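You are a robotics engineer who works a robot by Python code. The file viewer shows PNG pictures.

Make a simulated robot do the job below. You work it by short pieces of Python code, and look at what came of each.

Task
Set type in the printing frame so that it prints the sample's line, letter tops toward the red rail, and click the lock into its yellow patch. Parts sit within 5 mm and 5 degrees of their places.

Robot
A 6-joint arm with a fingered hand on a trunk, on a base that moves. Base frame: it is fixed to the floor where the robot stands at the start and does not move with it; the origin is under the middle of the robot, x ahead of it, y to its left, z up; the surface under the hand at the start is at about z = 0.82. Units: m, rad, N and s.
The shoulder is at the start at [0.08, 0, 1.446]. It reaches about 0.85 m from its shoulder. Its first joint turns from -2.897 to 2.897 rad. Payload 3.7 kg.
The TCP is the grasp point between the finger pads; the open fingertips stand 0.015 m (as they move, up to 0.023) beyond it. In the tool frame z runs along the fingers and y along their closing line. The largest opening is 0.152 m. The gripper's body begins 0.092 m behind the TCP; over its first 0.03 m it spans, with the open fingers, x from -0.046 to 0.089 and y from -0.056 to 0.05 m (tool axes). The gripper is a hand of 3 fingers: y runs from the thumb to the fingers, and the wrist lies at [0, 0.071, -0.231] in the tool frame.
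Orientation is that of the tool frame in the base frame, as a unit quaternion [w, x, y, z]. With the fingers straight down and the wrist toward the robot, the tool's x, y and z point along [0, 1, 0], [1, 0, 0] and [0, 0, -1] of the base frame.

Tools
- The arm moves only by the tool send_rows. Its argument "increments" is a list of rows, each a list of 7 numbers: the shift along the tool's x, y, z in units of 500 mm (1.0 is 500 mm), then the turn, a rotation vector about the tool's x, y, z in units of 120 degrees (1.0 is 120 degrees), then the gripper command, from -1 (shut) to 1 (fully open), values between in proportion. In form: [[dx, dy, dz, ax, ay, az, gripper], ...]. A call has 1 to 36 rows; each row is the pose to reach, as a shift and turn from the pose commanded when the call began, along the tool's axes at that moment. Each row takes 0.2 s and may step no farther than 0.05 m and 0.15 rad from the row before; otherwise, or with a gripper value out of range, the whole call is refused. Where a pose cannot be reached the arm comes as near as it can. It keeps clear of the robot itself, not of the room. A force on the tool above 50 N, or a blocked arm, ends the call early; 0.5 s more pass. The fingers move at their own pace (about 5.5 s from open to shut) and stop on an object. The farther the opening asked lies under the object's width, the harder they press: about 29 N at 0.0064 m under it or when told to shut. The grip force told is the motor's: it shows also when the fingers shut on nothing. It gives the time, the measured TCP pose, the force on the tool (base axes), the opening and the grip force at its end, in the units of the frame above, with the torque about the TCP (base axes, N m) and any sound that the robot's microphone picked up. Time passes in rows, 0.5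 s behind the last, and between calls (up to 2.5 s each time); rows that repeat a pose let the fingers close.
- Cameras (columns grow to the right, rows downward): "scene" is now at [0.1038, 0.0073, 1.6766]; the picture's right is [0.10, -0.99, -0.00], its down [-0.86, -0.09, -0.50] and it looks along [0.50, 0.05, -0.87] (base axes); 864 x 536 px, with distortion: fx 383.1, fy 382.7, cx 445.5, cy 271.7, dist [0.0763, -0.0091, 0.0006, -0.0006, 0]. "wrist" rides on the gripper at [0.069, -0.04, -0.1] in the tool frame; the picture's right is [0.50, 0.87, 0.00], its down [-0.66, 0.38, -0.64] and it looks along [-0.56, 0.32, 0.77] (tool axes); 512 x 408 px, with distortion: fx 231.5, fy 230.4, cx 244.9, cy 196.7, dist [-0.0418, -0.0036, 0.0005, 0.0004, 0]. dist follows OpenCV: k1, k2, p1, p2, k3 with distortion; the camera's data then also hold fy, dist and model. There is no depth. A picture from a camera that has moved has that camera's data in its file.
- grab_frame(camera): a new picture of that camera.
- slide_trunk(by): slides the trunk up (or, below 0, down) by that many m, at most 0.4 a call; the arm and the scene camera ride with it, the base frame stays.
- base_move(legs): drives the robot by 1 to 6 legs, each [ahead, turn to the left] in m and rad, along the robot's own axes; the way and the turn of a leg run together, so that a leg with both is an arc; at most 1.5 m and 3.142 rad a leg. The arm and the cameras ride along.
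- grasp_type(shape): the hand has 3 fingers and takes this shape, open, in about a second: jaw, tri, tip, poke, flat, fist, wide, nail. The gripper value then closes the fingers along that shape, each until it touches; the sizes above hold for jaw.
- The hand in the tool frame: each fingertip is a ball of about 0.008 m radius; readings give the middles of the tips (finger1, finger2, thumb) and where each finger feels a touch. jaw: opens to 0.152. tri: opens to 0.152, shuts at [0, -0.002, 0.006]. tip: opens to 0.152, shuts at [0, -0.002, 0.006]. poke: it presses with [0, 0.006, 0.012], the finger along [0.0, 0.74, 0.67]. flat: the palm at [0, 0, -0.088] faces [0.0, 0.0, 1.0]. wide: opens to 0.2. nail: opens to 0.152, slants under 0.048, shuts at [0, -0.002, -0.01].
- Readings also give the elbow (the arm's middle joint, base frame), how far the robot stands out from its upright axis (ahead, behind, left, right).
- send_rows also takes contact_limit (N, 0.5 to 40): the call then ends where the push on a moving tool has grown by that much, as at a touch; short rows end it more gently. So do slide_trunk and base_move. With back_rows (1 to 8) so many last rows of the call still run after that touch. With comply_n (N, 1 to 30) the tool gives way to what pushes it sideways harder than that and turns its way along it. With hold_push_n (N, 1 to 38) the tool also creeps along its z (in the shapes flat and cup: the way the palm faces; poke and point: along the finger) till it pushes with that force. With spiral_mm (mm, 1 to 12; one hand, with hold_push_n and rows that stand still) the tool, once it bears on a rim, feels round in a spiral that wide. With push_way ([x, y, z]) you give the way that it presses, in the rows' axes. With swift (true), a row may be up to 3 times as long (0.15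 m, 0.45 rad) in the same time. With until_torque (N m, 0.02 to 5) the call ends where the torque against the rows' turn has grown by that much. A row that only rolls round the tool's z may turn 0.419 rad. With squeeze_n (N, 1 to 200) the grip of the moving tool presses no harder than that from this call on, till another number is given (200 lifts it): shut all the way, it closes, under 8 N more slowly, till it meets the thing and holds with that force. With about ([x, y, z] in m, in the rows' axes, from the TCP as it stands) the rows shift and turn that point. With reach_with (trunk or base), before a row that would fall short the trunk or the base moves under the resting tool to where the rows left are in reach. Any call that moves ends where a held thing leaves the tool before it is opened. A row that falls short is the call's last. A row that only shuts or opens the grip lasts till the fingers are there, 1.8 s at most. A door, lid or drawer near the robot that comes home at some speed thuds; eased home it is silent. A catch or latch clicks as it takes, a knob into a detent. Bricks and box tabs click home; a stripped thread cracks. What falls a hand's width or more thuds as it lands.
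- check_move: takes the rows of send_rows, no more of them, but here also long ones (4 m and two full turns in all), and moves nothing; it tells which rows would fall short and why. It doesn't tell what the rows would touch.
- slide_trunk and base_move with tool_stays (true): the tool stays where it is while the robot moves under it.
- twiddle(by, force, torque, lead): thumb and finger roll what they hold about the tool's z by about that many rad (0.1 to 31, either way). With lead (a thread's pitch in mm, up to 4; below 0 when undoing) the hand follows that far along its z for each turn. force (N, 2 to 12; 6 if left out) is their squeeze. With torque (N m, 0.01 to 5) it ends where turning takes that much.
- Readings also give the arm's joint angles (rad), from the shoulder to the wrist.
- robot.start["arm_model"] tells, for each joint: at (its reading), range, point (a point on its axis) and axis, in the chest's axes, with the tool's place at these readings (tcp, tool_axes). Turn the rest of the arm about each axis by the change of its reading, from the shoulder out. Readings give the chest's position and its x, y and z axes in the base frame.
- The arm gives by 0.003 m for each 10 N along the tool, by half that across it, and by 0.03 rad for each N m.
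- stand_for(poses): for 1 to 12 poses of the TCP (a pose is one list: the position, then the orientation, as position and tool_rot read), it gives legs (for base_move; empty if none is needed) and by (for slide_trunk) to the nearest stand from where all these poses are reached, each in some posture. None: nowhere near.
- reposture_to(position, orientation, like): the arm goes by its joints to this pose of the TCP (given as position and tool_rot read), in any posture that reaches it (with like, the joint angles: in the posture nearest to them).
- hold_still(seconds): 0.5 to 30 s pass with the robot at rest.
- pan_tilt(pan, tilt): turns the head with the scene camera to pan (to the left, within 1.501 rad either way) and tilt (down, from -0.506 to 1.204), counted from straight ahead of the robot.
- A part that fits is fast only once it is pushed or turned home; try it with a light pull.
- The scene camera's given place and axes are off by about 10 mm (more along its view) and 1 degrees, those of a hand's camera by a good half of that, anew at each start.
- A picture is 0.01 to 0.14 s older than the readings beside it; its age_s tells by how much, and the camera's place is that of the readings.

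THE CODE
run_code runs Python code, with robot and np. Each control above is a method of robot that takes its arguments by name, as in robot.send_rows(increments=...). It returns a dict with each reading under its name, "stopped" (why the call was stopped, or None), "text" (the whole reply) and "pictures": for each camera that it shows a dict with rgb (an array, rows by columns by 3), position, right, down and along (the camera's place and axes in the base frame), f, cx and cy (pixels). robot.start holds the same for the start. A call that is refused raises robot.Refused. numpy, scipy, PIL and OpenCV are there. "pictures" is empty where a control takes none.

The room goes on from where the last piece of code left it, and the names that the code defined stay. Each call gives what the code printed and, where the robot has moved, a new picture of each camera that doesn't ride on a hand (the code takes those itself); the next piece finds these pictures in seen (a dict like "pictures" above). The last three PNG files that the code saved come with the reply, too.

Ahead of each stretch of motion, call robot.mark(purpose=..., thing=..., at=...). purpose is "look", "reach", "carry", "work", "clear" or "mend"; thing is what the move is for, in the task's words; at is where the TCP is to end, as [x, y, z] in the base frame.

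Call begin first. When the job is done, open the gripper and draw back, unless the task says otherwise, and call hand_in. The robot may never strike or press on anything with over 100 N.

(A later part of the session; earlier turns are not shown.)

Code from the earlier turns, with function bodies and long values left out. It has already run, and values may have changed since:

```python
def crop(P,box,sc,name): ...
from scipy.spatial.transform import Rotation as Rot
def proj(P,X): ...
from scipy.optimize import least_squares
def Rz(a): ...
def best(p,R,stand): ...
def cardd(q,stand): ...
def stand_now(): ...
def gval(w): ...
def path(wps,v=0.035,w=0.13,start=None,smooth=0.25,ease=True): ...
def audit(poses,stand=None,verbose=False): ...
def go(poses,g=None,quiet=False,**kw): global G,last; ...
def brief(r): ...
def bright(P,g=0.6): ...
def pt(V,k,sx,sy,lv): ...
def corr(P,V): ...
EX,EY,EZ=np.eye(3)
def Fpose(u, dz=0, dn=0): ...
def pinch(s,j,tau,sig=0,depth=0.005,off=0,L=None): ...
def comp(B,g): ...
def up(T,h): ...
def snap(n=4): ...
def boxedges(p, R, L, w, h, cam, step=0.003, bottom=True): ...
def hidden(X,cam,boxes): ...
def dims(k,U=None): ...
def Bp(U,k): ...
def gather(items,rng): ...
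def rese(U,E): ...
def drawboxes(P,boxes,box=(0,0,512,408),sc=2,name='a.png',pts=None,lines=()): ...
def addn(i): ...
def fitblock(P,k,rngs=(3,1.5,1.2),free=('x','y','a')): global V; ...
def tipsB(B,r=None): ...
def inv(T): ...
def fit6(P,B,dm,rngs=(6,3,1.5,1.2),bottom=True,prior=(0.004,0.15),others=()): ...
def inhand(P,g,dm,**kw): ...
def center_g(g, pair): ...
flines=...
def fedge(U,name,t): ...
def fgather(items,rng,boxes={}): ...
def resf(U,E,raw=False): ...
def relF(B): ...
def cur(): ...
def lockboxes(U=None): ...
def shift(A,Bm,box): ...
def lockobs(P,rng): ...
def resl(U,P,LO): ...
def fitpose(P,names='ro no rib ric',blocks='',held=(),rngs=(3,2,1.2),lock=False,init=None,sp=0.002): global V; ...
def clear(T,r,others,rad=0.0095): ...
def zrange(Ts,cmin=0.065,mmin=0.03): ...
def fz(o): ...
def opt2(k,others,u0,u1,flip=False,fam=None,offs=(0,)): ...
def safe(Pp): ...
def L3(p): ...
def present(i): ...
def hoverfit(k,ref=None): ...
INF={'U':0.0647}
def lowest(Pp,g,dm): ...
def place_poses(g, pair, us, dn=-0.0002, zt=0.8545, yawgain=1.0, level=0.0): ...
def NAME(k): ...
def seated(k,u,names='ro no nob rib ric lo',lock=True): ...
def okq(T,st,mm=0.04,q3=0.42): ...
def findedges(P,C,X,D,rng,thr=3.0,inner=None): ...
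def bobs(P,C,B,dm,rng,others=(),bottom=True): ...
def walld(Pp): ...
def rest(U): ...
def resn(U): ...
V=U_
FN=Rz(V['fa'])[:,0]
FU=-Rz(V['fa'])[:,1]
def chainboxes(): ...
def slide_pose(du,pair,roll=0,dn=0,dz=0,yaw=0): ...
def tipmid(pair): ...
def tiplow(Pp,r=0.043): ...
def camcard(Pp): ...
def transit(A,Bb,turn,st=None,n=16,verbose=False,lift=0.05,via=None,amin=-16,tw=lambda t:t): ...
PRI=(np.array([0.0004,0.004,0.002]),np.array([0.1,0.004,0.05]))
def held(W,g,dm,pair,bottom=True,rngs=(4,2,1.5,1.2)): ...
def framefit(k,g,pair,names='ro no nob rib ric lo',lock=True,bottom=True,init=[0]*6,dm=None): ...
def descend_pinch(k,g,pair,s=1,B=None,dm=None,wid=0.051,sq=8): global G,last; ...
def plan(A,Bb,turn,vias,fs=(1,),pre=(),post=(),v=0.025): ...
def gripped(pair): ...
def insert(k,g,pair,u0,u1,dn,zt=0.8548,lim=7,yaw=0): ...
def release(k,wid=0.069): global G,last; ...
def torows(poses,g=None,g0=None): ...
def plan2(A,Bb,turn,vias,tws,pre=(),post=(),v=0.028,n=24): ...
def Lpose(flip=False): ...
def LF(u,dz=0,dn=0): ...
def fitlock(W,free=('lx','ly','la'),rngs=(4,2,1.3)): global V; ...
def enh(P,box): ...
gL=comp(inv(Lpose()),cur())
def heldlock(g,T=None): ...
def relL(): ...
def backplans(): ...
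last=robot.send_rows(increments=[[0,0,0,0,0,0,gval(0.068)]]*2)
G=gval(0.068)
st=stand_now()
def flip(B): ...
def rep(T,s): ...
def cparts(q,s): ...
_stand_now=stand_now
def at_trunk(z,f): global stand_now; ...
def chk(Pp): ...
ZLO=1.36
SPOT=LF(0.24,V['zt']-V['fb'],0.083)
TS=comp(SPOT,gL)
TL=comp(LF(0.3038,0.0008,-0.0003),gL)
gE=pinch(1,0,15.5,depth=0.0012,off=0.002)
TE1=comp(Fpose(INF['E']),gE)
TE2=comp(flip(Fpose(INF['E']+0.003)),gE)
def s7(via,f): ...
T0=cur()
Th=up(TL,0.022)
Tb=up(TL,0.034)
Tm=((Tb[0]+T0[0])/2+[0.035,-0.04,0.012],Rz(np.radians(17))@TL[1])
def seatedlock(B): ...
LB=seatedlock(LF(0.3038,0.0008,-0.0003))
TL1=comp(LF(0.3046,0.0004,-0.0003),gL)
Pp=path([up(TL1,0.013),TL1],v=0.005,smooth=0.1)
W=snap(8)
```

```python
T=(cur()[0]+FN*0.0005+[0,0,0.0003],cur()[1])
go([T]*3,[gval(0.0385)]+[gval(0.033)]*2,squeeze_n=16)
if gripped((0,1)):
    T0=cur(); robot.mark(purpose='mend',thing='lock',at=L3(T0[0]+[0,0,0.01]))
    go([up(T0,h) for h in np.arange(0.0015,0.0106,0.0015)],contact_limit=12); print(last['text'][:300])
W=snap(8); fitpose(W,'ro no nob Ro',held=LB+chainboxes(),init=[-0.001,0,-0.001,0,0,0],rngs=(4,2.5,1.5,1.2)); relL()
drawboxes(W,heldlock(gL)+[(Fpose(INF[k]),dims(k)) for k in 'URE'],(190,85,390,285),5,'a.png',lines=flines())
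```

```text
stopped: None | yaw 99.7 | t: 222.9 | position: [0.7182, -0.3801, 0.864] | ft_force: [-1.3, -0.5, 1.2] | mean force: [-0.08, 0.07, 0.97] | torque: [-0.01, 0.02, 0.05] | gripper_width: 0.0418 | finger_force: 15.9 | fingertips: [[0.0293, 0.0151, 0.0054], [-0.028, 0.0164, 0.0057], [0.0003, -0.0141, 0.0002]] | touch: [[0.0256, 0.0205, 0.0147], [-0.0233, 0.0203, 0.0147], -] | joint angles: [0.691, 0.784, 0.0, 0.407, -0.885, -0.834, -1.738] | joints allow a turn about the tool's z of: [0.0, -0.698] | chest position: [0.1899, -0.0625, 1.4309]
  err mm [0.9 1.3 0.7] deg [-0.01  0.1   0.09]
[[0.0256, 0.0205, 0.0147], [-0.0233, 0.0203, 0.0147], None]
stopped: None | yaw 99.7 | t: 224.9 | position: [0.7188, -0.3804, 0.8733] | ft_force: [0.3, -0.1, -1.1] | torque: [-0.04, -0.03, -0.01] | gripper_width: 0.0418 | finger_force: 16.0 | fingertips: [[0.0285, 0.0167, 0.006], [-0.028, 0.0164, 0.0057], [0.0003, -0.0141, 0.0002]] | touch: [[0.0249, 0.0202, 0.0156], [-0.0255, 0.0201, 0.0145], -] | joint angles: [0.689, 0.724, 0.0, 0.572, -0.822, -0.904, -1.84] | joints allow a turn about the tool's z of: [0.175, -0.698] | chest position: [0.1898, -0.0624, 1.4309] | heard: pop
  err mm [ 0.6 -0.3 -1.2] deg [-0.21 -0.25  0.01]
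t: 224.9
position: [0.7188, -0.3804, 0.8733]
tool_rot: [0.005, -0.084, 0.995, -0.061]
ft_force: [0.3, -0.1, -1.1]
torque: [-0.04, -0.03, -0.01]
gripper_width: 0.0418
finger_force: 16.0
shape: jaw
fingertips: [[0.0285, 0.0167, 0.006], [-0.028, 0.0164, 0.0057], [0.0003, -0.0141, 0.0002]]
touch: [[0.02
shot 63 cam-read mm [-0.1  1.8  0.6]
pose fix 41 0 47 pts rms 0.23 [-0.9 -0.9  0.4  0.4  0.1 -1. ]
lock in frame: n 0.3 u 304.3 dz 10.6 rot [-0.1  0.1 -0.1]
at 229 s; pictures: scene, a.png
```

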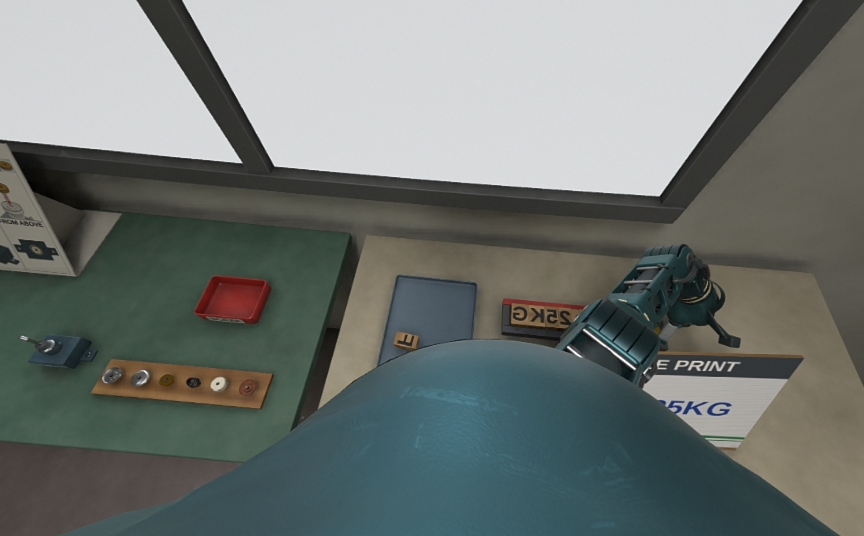

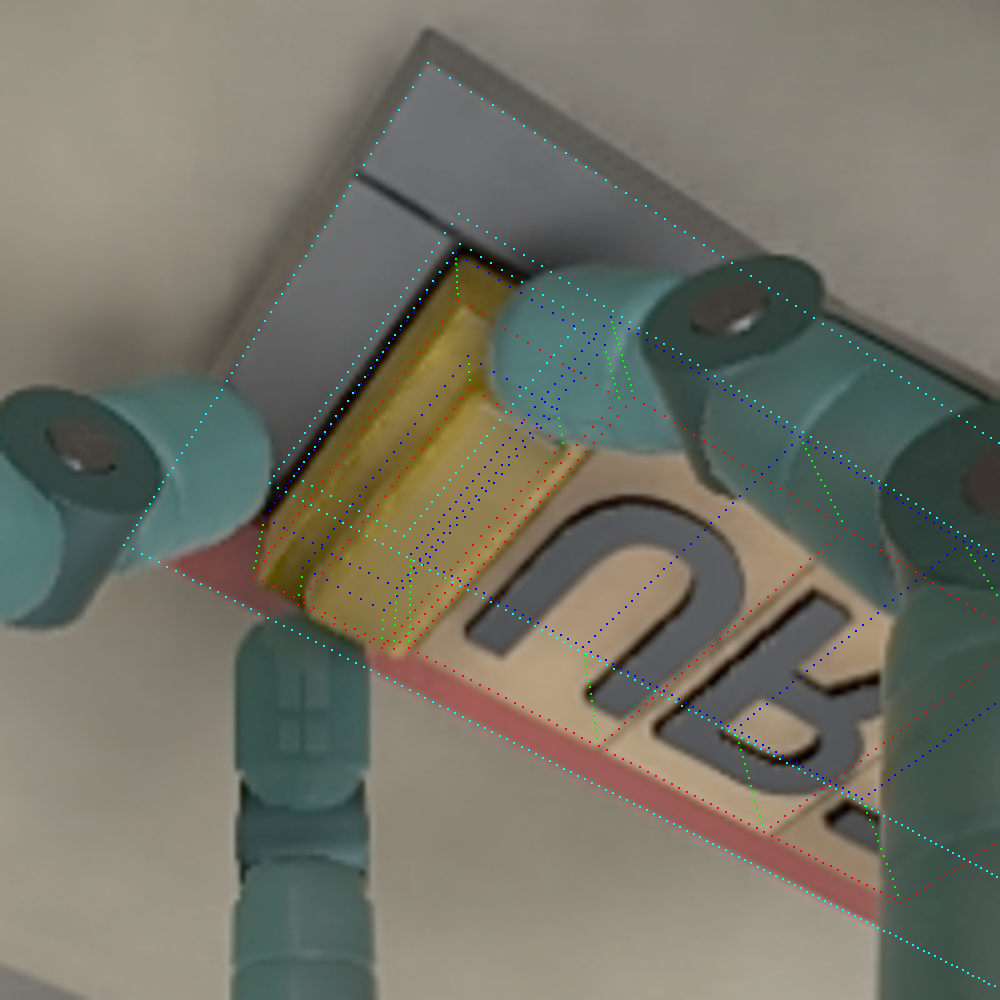

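```python
def fitlock6(W,B,prior=PRI,rngs=(3,2,1.3),others=(),bottom=True):
    C=corr(W,V); x=np.zeros(6); mk=lambda x:(B[0]+B[1]@x[:3],B[1]@Rot.from_rotvec(x[3:]).as_matrix())
    for rng in rngs:
        bx=seatedlock(mk(x)); LO=[bobs(W,C,*bx[0],rng,[bx[1]]+list(others),bottom),bobs(W,C,*bx[1],rng,list(others),False)]
        def f(x):
            r=[x[:3]/prior[0],x[3:]/prior[1]]
            for (b,dm),(u,uv,n) in zip(seatedlock(mk(x)),LO):
                if len(u): e=((proj(C,b[0]+(u*[dm[0]/2,dm[1]/2,dm[2]])@b[1].T)-uv)*n).sum(1); r.append(np.sign(e)*np.sqrt(np.log1p((e/max(0.5,rng/3))**2))*0.6)
            return np.concatenate(r)
        s=least_squares(f,x,x_scale=1e-3); x=s.x
    print('lock fit',len(s.fun)-6,'rms %.2f'%np.sqrt(np.mean(s.fun**2)),np.round(x[:3]*1000,1),np.round(np.degrees(x[3:]),1)); return mk(x)
gL0=gL; B=comp(cur(),inv(gL0)); B=(B[0]+B[1]@[0,0.0005,0.0006],B[1])
B=fitlock6(W,B,prior=(np.array([0.0004,0.002,0.0005]),np.array([0.02,0.004,0.02]))); gL=comp(inv(B),cur()); relL()
TS=comp(SPOT,gL); Pp=path([up(cur(),0.024),up(TS,0.071)],v=0.02); chk(Pp); safe(Pp); print(np.round(lowest(Pp,gL,(V['lL'],V['lw'],V['lh2'])),3))
robot.mark(purpose='mend',thing='lock',at=L3(TS[0])); go(Pp)
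W=snap(8); fitpose(W,'ro no nob Ro',held=heldlock(gL)+chainboxes(),init=[0]*6,rngs=(4,2.5,1.5,1.2)); pL=relL()
drawboxes(W,heldlock(gL)+chainboxes(),(0,0,512,408),2,'a.png',lines=flines())
```

```text
lock fit 65 rms 0.35 [-0.1  0.2 -0.1] [0.3 0.  0.1]
lock in frame: n 0.2 u 303.6 dz 11.1 rot [0.2 0.1 0. ]
rows 8 margin 0.46 card 0.088 jump 0.10
   hand 0.043 wall 0.141 q3min 0.50
[0.853 0.868 0.873 0.877 0.882 0.886 0.89  0.892]
stopped: None | yaw 99.7 | t: 233.4 | position: [0.7891, -0.3028, 0.9232] | ft_force: [0.3, 0.4, 0.5] | torque: [0.01, -0.05, -0.02] | gripper_width: 0.0418 | finger_force: 16.1 | fingertips: [[0.0285, 0.0167, 0.006], [-0.028, 0.0164, 0.0057], [0.0003, -0.0141, 0.0002]] | touch: [[0.0252, 0.0196, 0.0153], [-0.0259, 0.0193, 0.0145], -] | joint angles: [0.496, 0.859, 0.0, 0.492, -0.831, -1.08, -1.737] | joints allow a turn about the tool's z of: [0.0, -0.873] | chest position: [0.19, -0.0626, 1.4309]
  err mm [0.3 1.7 0.3] deg [0.3  0.13 0.07]
shot 64 cam-read mm [0.4 0.5 0.3]
pose fix 38 0 44 pts rms 0.12 [-0.8 -0.1 -0.8  0.1 -0.  -0.8]
lock in frame: n 82.8 u 238.3 dz 59.8 rot [0.3 0.1 0. ]
at 237 s; pictures: scene, a.png
```

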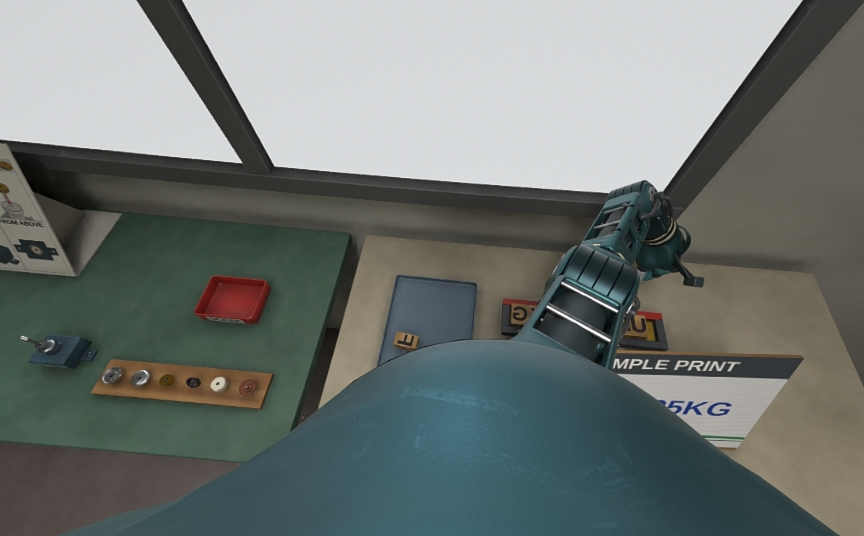

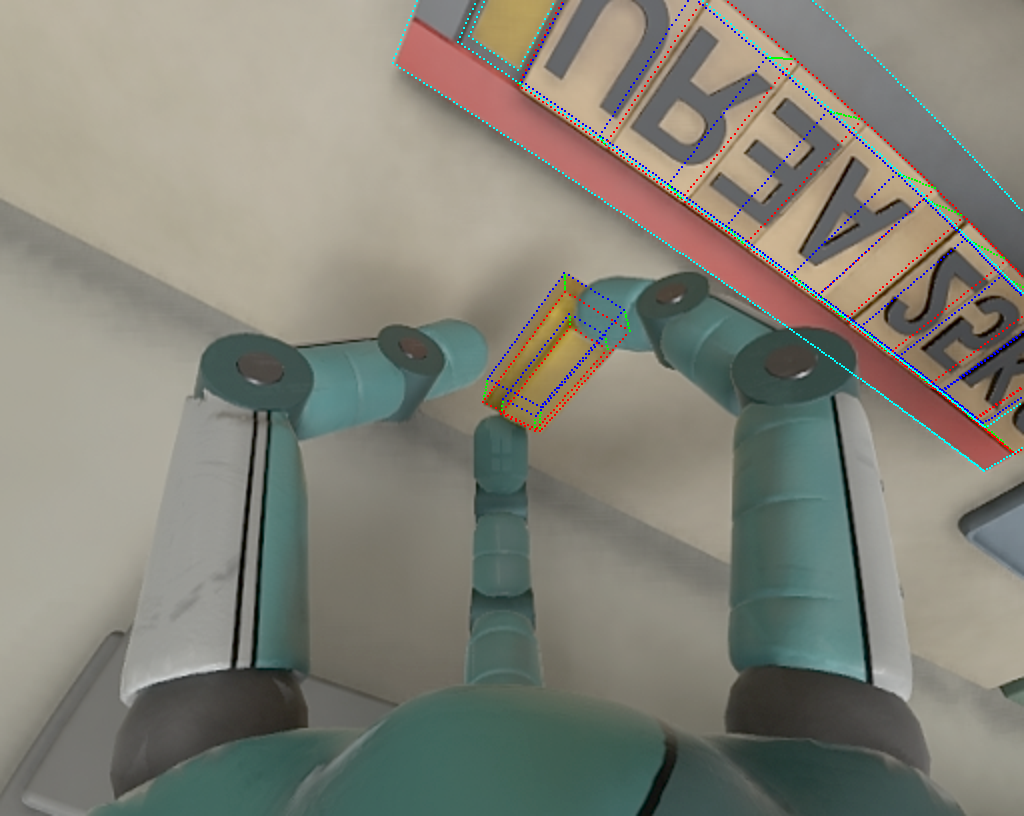

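```python
print('rail outer n',(pt(V,'f',1,1,0)-Fpose(0)[0])@FN,(pt(V,'f',1,1,1)-Fpose(0)[0])@FN,(pt(V,'f',1,1,2)-Fpose(0)[0])@FN)
SPOT=LF(0.222,V['zt']-V['fb'],0.094); TS=comp(SPOT,gL); Pp=path([up(TS,0.070)],v=0.02); chk(Pp); safe(Pp)
s_=(*stand_now()[:3],1.361); print(rep(TS,s_)); q,m=best(*TS,s_); assert cardd(q,s_)>0.075 and q[2]>0.42
robot.mark(purpose='mend',thing='lock',at=L3(TS[0])); go(Pp)
W=snap(8); fitpose(W,'ro no nob Ro',held=heldlock(gL)+chainboxes(),init=[0]*6,rngs=(4,2.5,1.5,1.2)); pL=relL()
d=pL[2]-(V['zt']-V['fb']); print('above table',d); assert 0.066<d<0.074
last=robot.slide_trunk(by=-float(d),contact_limit=2.5); brief(last)
W=snap(8); fitpose(W,'ro no Ro',held=heldlock(gL)+chainboxes(),init=[0]*6,rngs=(4,2.5,1.5,1.2)); pL=relL()
drawboxes(W,heldlock(gL)+chainboxes(),(0,0,512,408),2,'a.png',lines=flines())
```

```text
rail outer n 0.025669624731211736 0.04163597959567869 0.02241693744671586
rows 2 margin 0.41 card 0.155 jump 0.04
   hand 0.123 wall 0.130 q3min 0.44
yaw 100 q [0.46, 0.88, 0.44, -0.85, -1.08, -1.68] m 0.40 card 0.103 hand 0.149 wall 0.130
stopped: None | yaw 99.5 | t: 240.7 | position: [0.7954, -0.2856, 0.9226] | ft_force: [0.7, 0.6, 0.5] | torque: [-0.02, -0.01, 0.01] | gripper_width: 0.0418 | finger_force: 15.8 | fingertips: [[0.0285, 0.0167, 0.006], [-0.028, 0.0164, 0.0057], [0.0003, -0.0141, 0.0002]] | touch: [[0.0251, 0.0201, 0.0159], [-0.0249, 0.0201, 0.0147], -] | joint angles: [0.457, 0.895, 0.0, 0.407, -0.864, -1.075, -1.662] | joints allow a turn about the tool's z of: [0.0, -0.873] | chest position: [0.1898, -0.0628, 1.4309]
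  err mm [-1.2 -0.7  0.7] deg [-0.27 -0.04 -0.03]
shot 65 cam-read mm [ 2.8  2.5 -0.8]
pose fix 42 0 48 pts rms 0.18 [ 1.8  0.3 -0.3  0.2 -0.8  0.7]
lock in frame: n 94.5 u 222.5 dz 59.5 rot [-0.3 -0.   0. ]
above table 0.0703236156087268
stopped: None | yaw 99.5 | t: 249.6 | position: [0.7987, -0.2853, 0.8537] | ft_force: [-0.6, 0.3, -0.4] | torque: [0.01, -0.01, -0.01] | gripper_width: 0.0418 | finger_force: 15.6 | fingertips: [[0.0285, 0.0167, 0.006], [-0.028, 0.0164, 0.0057], [0.0003, -0.0141, 0.0002]] | touch: [[0.0248, 0.0197, 0.0157], [-0.0249, 0.0199, 0.0154], -] | joint angles: [0.457, 0.88, 0.0, 0.454, -0.853, -1.093, -1.686] | chest position: [0.1901, -0.0627, 1.3591]
shot 66 cam-read mm [-2.   1.7 -1.8]
pose fix 24 0 30 pts rms 0.20 [-2.  -0.3 -0.3 -0.   0.   0.1]
lock in frame: n 94.0 u 222.8 dz -9.4 rot [-0.4  0.  -0. ]
at 254 s; pictures: scene, a.png
```

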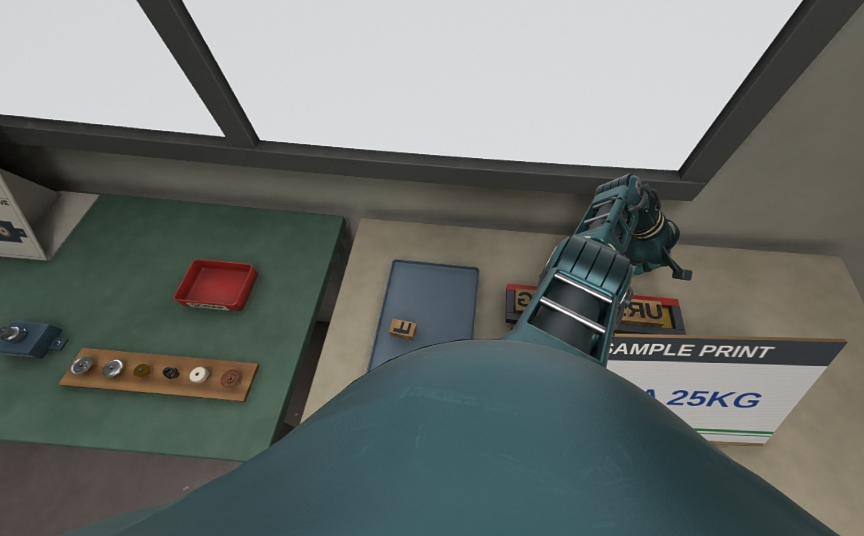

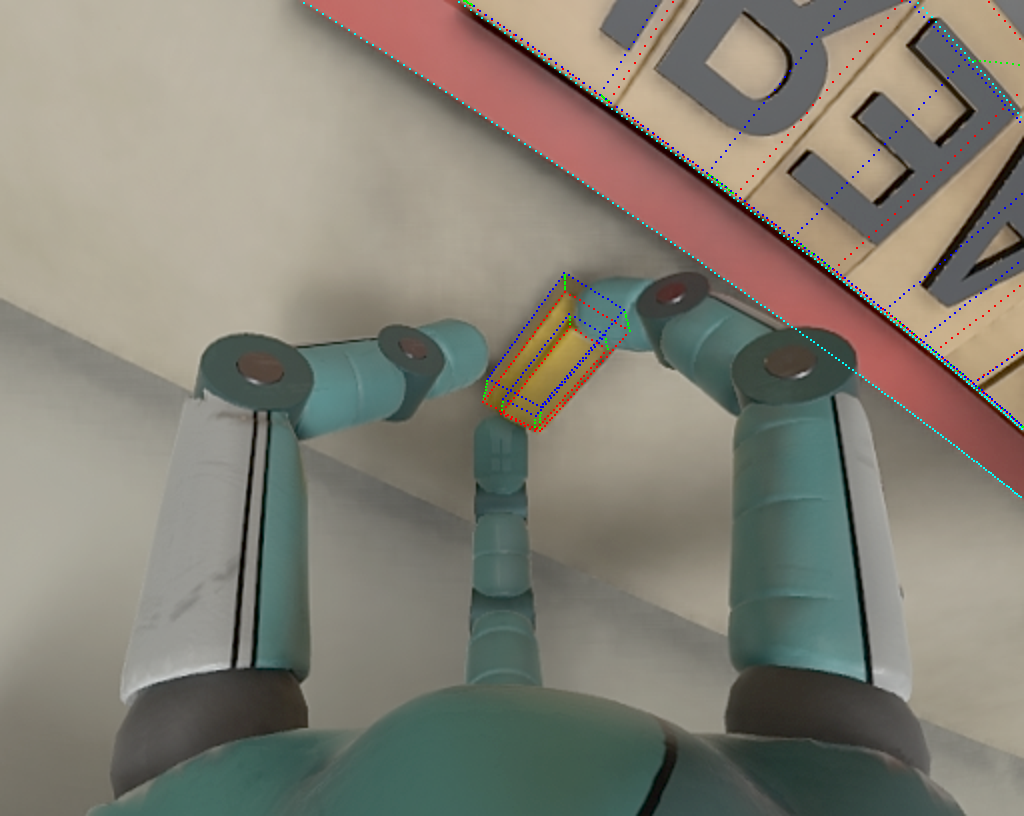

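```python
T=up(cur(),-0.0016); go([T]*4,[G]*2+[gval(0.068)]*2)
W=snap(8); B=comp(cur(),inv(gL)); V['lx0'],V['ly0'],V['la0']=V['lx'],V['ly'],V['la']
fitpose(W,'ro no Ro',held=heldlock(gL)+chainboxes(),init=[V['n66_%d'%j] for j in range(6)],rngs=(3,1.5,1.2)); B=comp(cur(),inv(gL))
V.update(lx=B[0][0],ly=B[0][1],la=V['fa']); fitlock(W); drawboxes(W,lockboxes(),(190,85,390,285),4,'b.png',lines=flines())
assert last.get('touch') is None
INF['E']=0.2059; TE1=comp(Fpose(INF['E']),gE)
Pp=path([up(cur(),0.032),up(TE1,0.021)],v=0.02); chk(Pp); print(np.round(tiplow(Pp),3)); m=audit(Pp); safe(Pp+[TE1])
assert m[0]>0.02 and m[1]>0.072
robot.mark(purpose='mend',thing='type E',at=L3(TE1[0])); go(Pp)
W=snap(8); fitpose(W,'ro no nob Ro lo',held=chainboxes(),lock=True,init=[0]*6,rngs=(4,2.5,1.5,1.2)); tipmid((1,2))
drawboxes(W,lockboxes()+chainboxes(),(0,0,512,408),2.5,'a.png',lines=flines())
```

```text
stopped: None | yaw 99.5 | t: 257.0 | position: [0.7974, -0.2857, 0.8508] | ft_force: [-0.3, -0.2, -0.2] | mean force: [0.04, 0.02, 0.79] | torque: [-0.03, -0.04, 0.04] | gripper_width: 0.0685 | finger_force: 0.0 | fingertips: [[0.0373, 0.0213, 0.0054], [-0.0369, 0.0209, 0.0058], [0.0003, -0.0419, 0.0059]] | joint angles: [0.457, 0.894, 0.0, 0.412, -0.862, -1.075, -1.663] | joints allow a turn about the tool's z of: [0.0, -0.873] | chest position: [0.19, -0.0627, 1.3592]
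  err mm [ 0.7 -0.1 -1. ] deg [ 0.11  0.01 -0.  ]
shot 67 cam-read mm [-0.1  2.2 -0.1]
pose fix 18 0 24 pts rms 0.21 [-0.7 -0.1 -0.1 -0.  -0.   0.1]
80 pts rms 0.40 lx 793.8±0.2; ly -268.9±0.1; la 9.7±0.4
rows 12 margin 0.04 card 0.080 jump 0.14
   hand 0.054 wall 0.126 q3min 0.56
[0.841 0.86  0.864 0.865 0.865 0.865 0.865 0.865 0.864 0.864 0.864 0.864]
rows 12 margin 0.04 card 0.080 jump 0.14
stopped: None | yaw 38.8 | t: 259.8 | position: [0.6962, -0.251, 0.8857] | ft_force: [-0.1, -0.2, -0.7] | torque: [0.0, -0.02, 0.02] | gripper_width: 0.0684 | finger_force: 0.1 | fingertips: [[0.0373, 0.0213, 0.0054], [-0.0369, 0.0209, 0.0058], [-0.0003, -0.0433, 0.0062]] | joint angles: [0.611, 0.846, 0.0, 0.696, -0.443, -1.963, -1.279] | joints allow a turn about the tool's z of: [0.175, -1.745] | chest position: [0.1899, -0.0628, 1.3592]
  err mm [ 0.9 -0.4  0.1] deg [-0.02 -0.13 -0.02]
shot 68 cam-read mm [-0.9  2.  -0.4]
pose fix 69 0 104 pts rms 0.36 [-1.5  1.4 -0.2 -3.5 -0.3  4. ]
tips mid n,u [ -0.7 206.3] z [0.8743 0.8736]
at 260 s; pictures: scene, b.png, a.png
```

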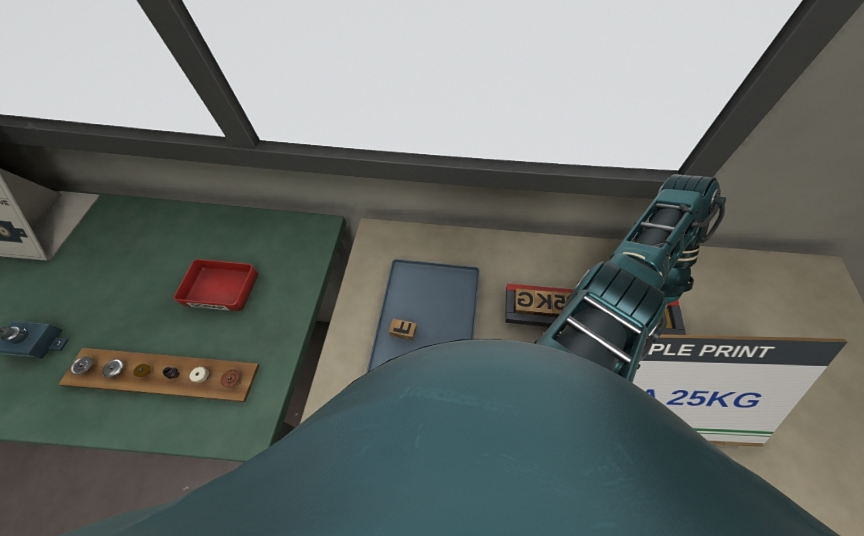

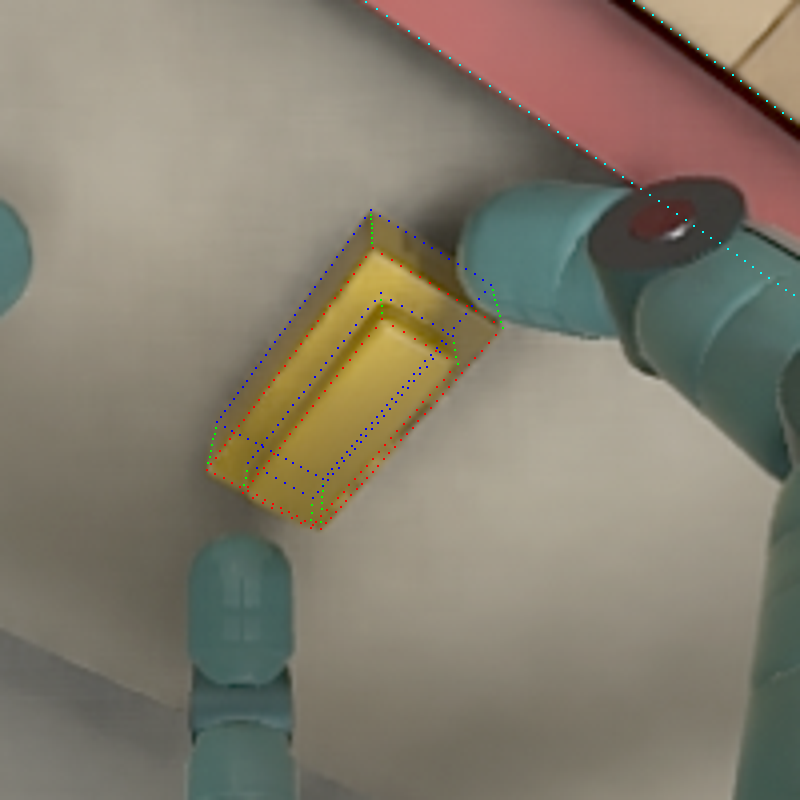

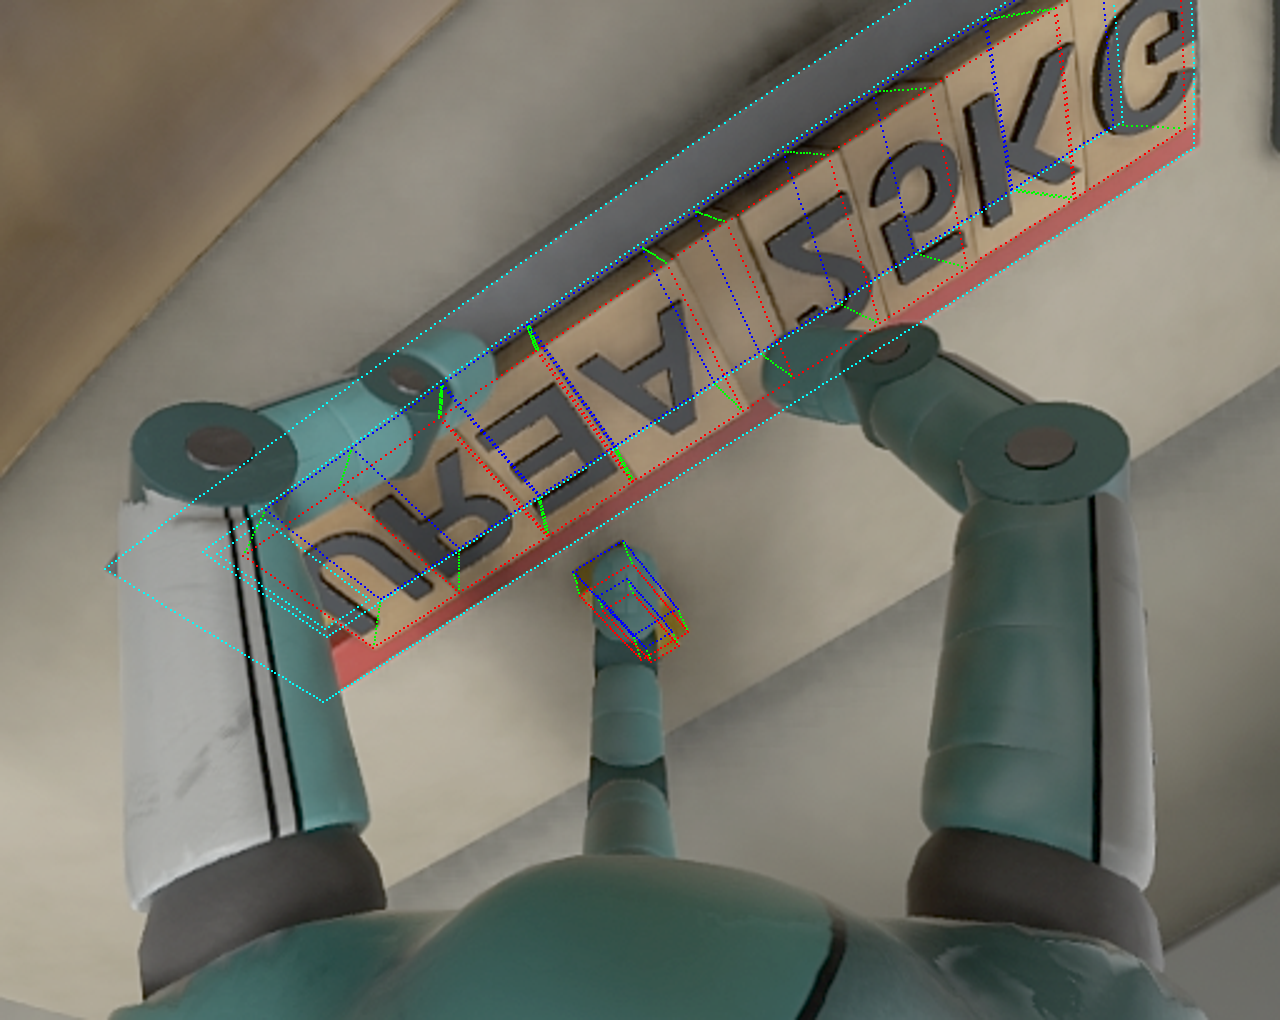

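```python
B,uv=fit6(W,Fpose(INF['E']),dims('E'),rngs=(3,1.5,1.2),bottom=False,prior=(np.array([0.001,0.003,0.0003]),0.005)); pE=relF(B)
gE=pinch(1,0,15.5,depth=0.0013,off=0.001); BE=Fpose(-pE[1],0,pE[0]); TE1=comp(BE,gE)
Pp=path([up(TE1,0.012),TE1],v=0.005,smooth=0.1); go(Pp,contact_limit=2.5)
W=snap(8); fitpose(W,'ro no nob lo',held=chainboxes(),lock=True,init=[V['n68_%d'%j] for j in range(6)],rngs=(4,2.5,1.5,1.2)); tipmid((1,2)); print(tipsB(BE).tolist())
drawboxes(W,[(BE,dims('E'))],(110,100,400,290),4,'a.png',lines=flines())
```

```text
fit6 36 pts rms 0.46 d mm [0.5 1.4 0.1] deg [-0.  -0.1  0. ] sd [0.3 0.2 0.3] [0.3 0.3 0.3]
in frame: n 0.5 u 204.5 dz 0.1 rot [-0.  -0.1  0. ]
stopped: stopped in row 6: the force on the tool changed by as much as was asked; the commanded pose now lies on the row's line, as far along as the tool got | yaw 38.8 | t: 261.8 | position: [0.6974, -0.2502, 0.8645] | ft_force: [0.6, 0.5, -0.6] | torque: [-0.03, -0.03, 0.02] | gripper_width: 0.0684 | finger_force: 0.0 | fingertips: [[0.0373, 0.0213, 0.0054], [-0.0369, 0.0209, 0.0058], [-0.0002, -0.0423, 0.0062]] | joint angles: [0.611, 0.895, 0.0, 0.513, -0.424, -1.84, -1.222] | joints allow a turn about the tool's z of: [0.0, -1.745] | chest position: [0.1899, -0.0627, 1.3592] | stopped in row 6: the force on the tool changed by as much as was asked; the commanded pose now lies on the row's line, as far along as the tool got
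  err mm [ 1.6 -0.1  0. ] deg [0.08 0.08 0.  ]
shot 69 cam-read mm [0.2 1.  0. ]
pose fix 62 0 99 pts rms 0.26 [-1.7 -0.   0.2 -1.4 -0.5  0.8]
tips mid n,u [  0.4 206.6] z [0.8534 0.8531]
[[1.4, 59.5, 15.7], [38.2, -2.5, -2.0], [-34.9, -2.2, -2.3]]
at 262 s; pictures: scene, a.png
```

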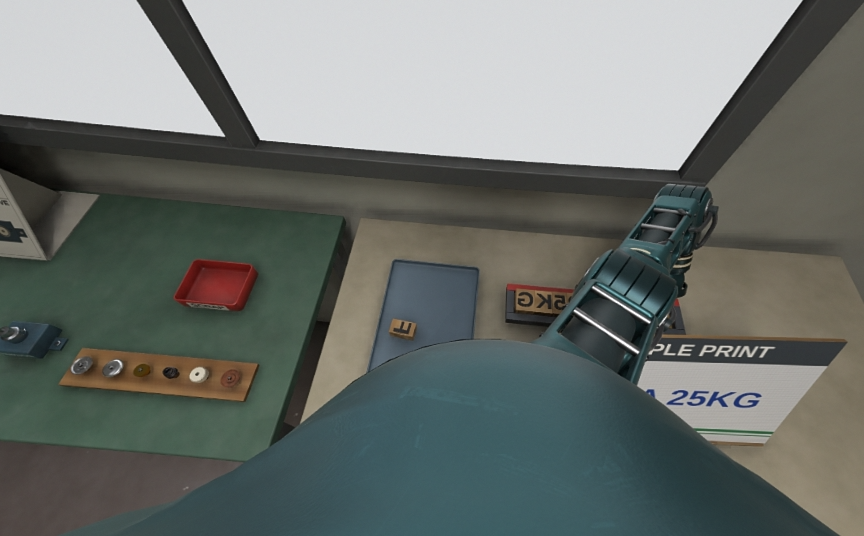

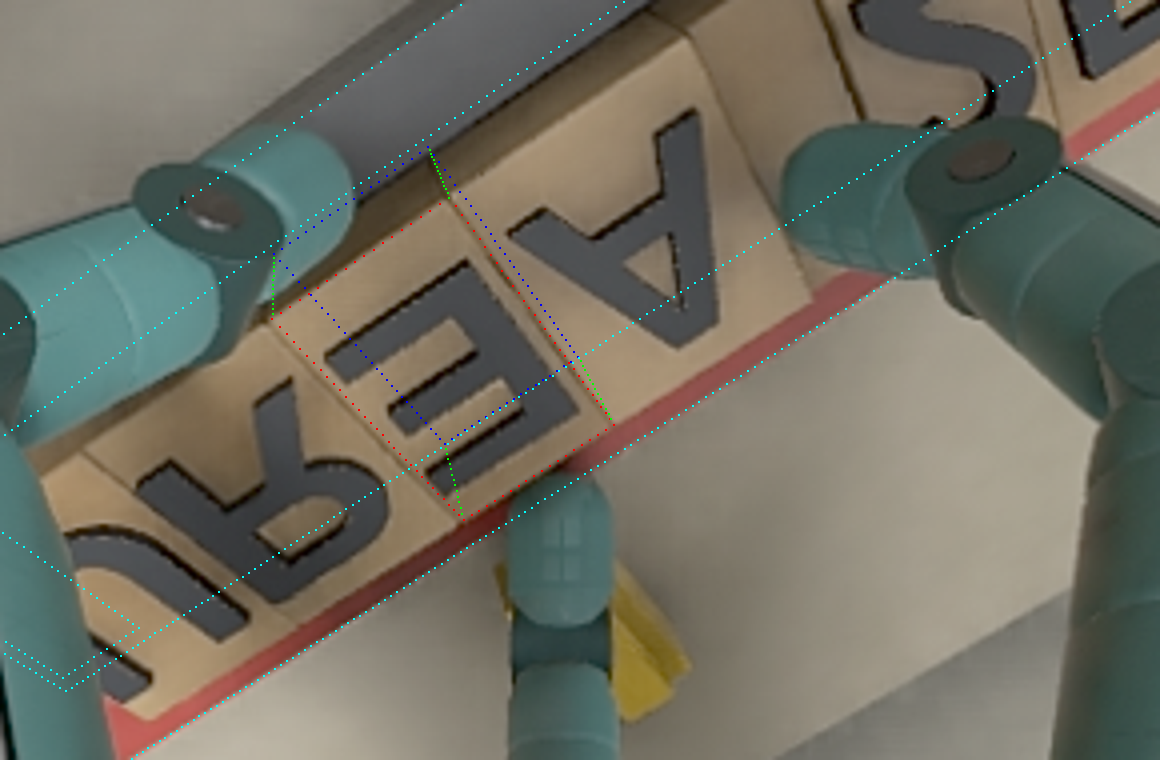

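```python
T0=cur(); go([up(T0,-0.0003),up(T0,-0.0009),up(T0,-0.0009),up(T0,-0.0009)],[gval(0.057)]*2+[gval(0.0505)]*2,squeeze_n=9)
W=snap(8); fitpose(W,'ro no nob lo',held=chainboxes(),lock=True,init=[V['n69_%d'%j] for j in range(6)],rngs=(3,1.5,1.2)); tipmid((1,2))
gE1,B=held(W,comp(inv(BE),cur()),dims('E'),(1,2),bottom=False,rngs=(3,1.5,1.2)); relF(B)
def normals(pair):
    t=last.get('touch'); print(t)
    for j in pair:
        if t and t[j] is not None: print(j,np.round(Fpose(0)[1].T@cur()[1]@(np.array(t[j])-np.array(last['fingertips'][j]))*1000,1))
normals((0,1,2))
drawboxes(W,[(B,dims('E'))],(110,100,400,290),4,'a.png',lines=flines())
```

```text
stopped: None | yaw 38.9 | t: 263.5 | position: [0.6969, -0.2507, 0.8644] | ft_force: [0.0, -0.7, 2.7] | mean force: [-0.2, -0.44, 2.27] | torque: [0.06, 0.03, 0.02] | gripper_width: 0.0535 | finger_force: 8.7 | fingertips: [[0.0219, 0.0131, 0.0034], [-0.0315, 0.0186, 0.0048], [0.0, -0.0361, 0.0056]] | touch: [[0.02, 0.0117, 0.0133], [-0.0276, 0.0125, 0.0047], [-0.0029, -0.0311, 0.0066]] | joint angles: [0.613, 0.901, 0.0, 0.501, -0.422, -1.834, -1.222] | joints allow a turn about the tool's z of: [0.0, -1.745] | chest position: [0.1896, -0.0627, 1.3592]
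  err mm [ 1.2 -0.5  0.6] deg [ 0.19 -0.03  0.05]
shot 70 cam-read mm [-0.4  1.  -0. ]
pose fix 65 0 105 pts rms 0.30 [-1.7 -0.3  0.2 -0.2  1.  -0.5]
tips mid n,u [  0.2 204.2] z [0.8551 0.8544]
fit6 22 pts rms 0.20 d mm [ 0.  -0.1  1.6] deg [-1.  -0.   0.2] sd [0.3 0.3 0.6] [2.1 0.2 0.6]
[[0.2, 41.6, 12.3], [31.6, 0.3, -1.6], [-31.6, 0.6, -2.3]]
in frame: n 0.2 u 204.7 dz 1.6 rot [-1.  -0.   0.2]
[[0.02, 0.0117, 0.0133], [-0.0276, 0.0125, 0.0047], [-0.0029, -0.0311, 0.0066]]
0 [ -0.3   0.4 -10.2]
1 [-7.2  0.3  0.2]
2 [ 5.8  0.3 -1. ]
at 264 s; pictures: scene, a.png
```

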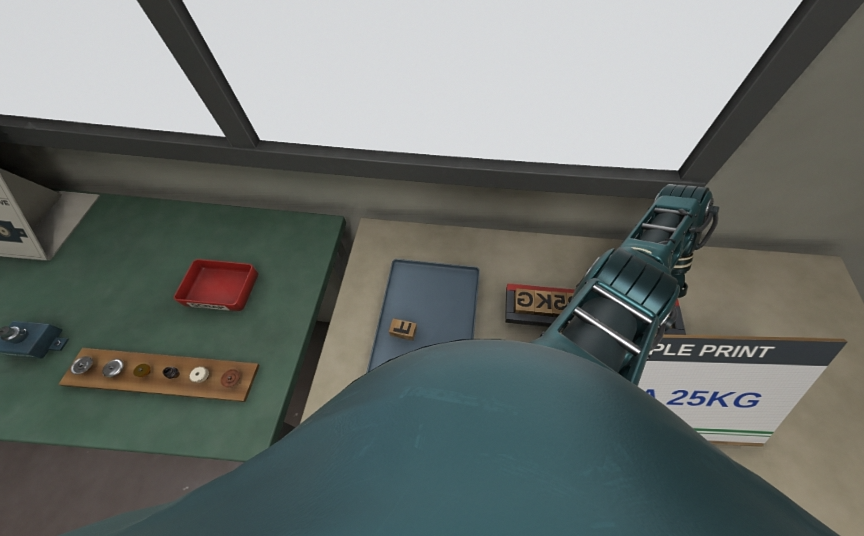

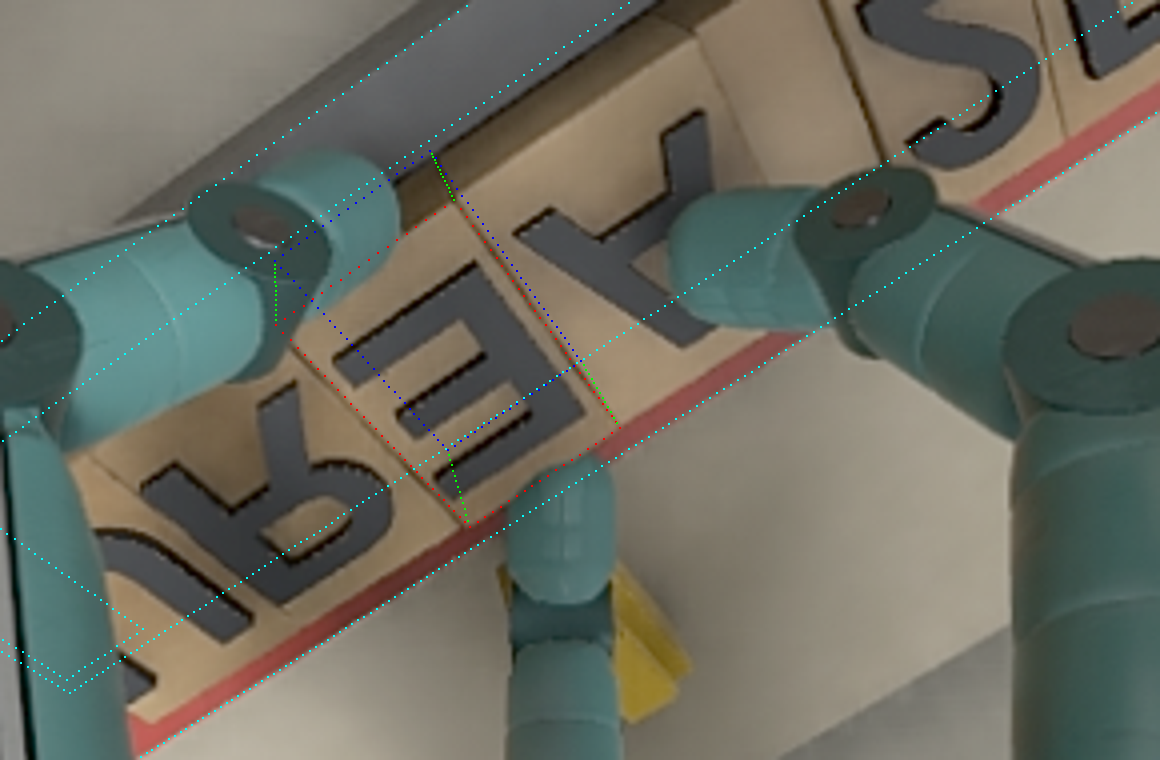

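```python
T0=cur(); sh=lambda du,dz:(T0[0]+FU*du+EZ*dz-FN*0.0003,T0[1])
robot.mark(purpose='mend',thing='type E',at=L3(comp(flip(Fpose(0.2075)),gE1)[0]))
go([sh(0.0005,0.003),sh(0.003,0.0042),sh(0.0058,0.0045),sh(0.007,0.005),sh(0.0035,0.011)],contact_limit=6)
W=snap(8); fitpose(W,'ro no nob lo',held=chainboxes(),lock=True,init=[V['n70_%d'%j] for j in range(6)],rngs=(3,1.5,1.2)); tipmid((1,2))
gE2,B=held(W,gE1,dims('E'),(1,2),bottom=False,rngs=(3,1.5,1.2)); relF(B); normals((0,1,2))
Bs=[]
for k,u in (('R',0.2435),('A',0.170)):
    Bk,uv=fit6(W,Fpose(u),dims(k),rngs=(5,3,1.5,1.2),bottom=False,prior=(np.array([0.001,0.003,0.0005]),0.005),others=[(B,dims('E'))]); INF[k]=-relF(Bk)[1]; Bs.append((Bk,dims(k)))
drawboxes(W,[(B,dims('E'))]+Bs,(110,100,400,290),4,'a.png'); crop(bright(W),(110,100,400,290),4,'w.png')
```

```text
stopped: None | yaw 38.9 | t: 265.1 | position: [0.698, -0.2544, 0.875] | ft_force: [0.0, 0.6, -0.8] | torque: [0.01, 0.0, 0.01] | gripper_width: 0.0529 | finger_force: 9.2 | fingertips: [[0.0186, 0.0107, 0.0024], [-0.0315, 0.0186, 0.0048], [0.0, -0.0353, 0.0058]] | touch: [-, [-0.0276, 0.0129, 0.0045], [-0.0031, -0.0308, 0.0062]] | joint angles: [0.616, 0.887, 0.0, 0.572, -0.433, -1.883, -1.25] | joints allow a turn about the tool's z of: [0.0, -1.745] | chest position: [0.1901, -0.0624, 1.3592]
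  err mm [ 2.5  0.1 -0.6] deg [-0.09 -0.01  0.04]
shot 71 cam-read mm [-0.7  1.  -1.2]
pose fix 67 0 104 pts rms 0.25 [-1.7  0.5 -0.  -1.4  0.1 -0.1]
tips mid n,u [  1.  207.1] z [0.8655 0.8647]
fit6 20 pts rms 0.22 d mm [-0.1 -0.2 -0.6] deg [-0.4 -0.  -0.5] sd [0.4 0.3 0.7] [2.3 0.2 0.6]
[[-0.9, 37.5, 13.0], [31.3, 0.8, -1.0], [-31.2, 0.9, -1.8]]
in frame: n 1.0 u 207.9 dz 11.4 rot [-1.6 -0.  -0.3]
[None, [-0.0276, 0.0129, 0.0045], [-0.0031, -0.0308, 0.0062]]
1 [-6.9  0.4  0.4]
2 [ 5.4 -0.3 -0.5]
fit6 15 pts rms 0.25 d mm [ 0.7 -1.9  0.2] deg [-0. -0. -0.] sd [0.4 0.5 0.5] [0.3 0.3 0.3]
in frame: n 0.7 u 245.4 dz 0.2 rot [-0. -0. -0.]
fit6 46 pts rms 0.31 d mm [0.3 0.3 0. ] deg [-0.  -0.1 -0. ] sd [0.2 0.1 0.4] [0.3 0.3 0.2]
in frame: n 0.3 u 169.7 dz 0.0 rot [-0.  -0.1 -0. ]
at 265 s; pictures: scene, a.png, w.png
```

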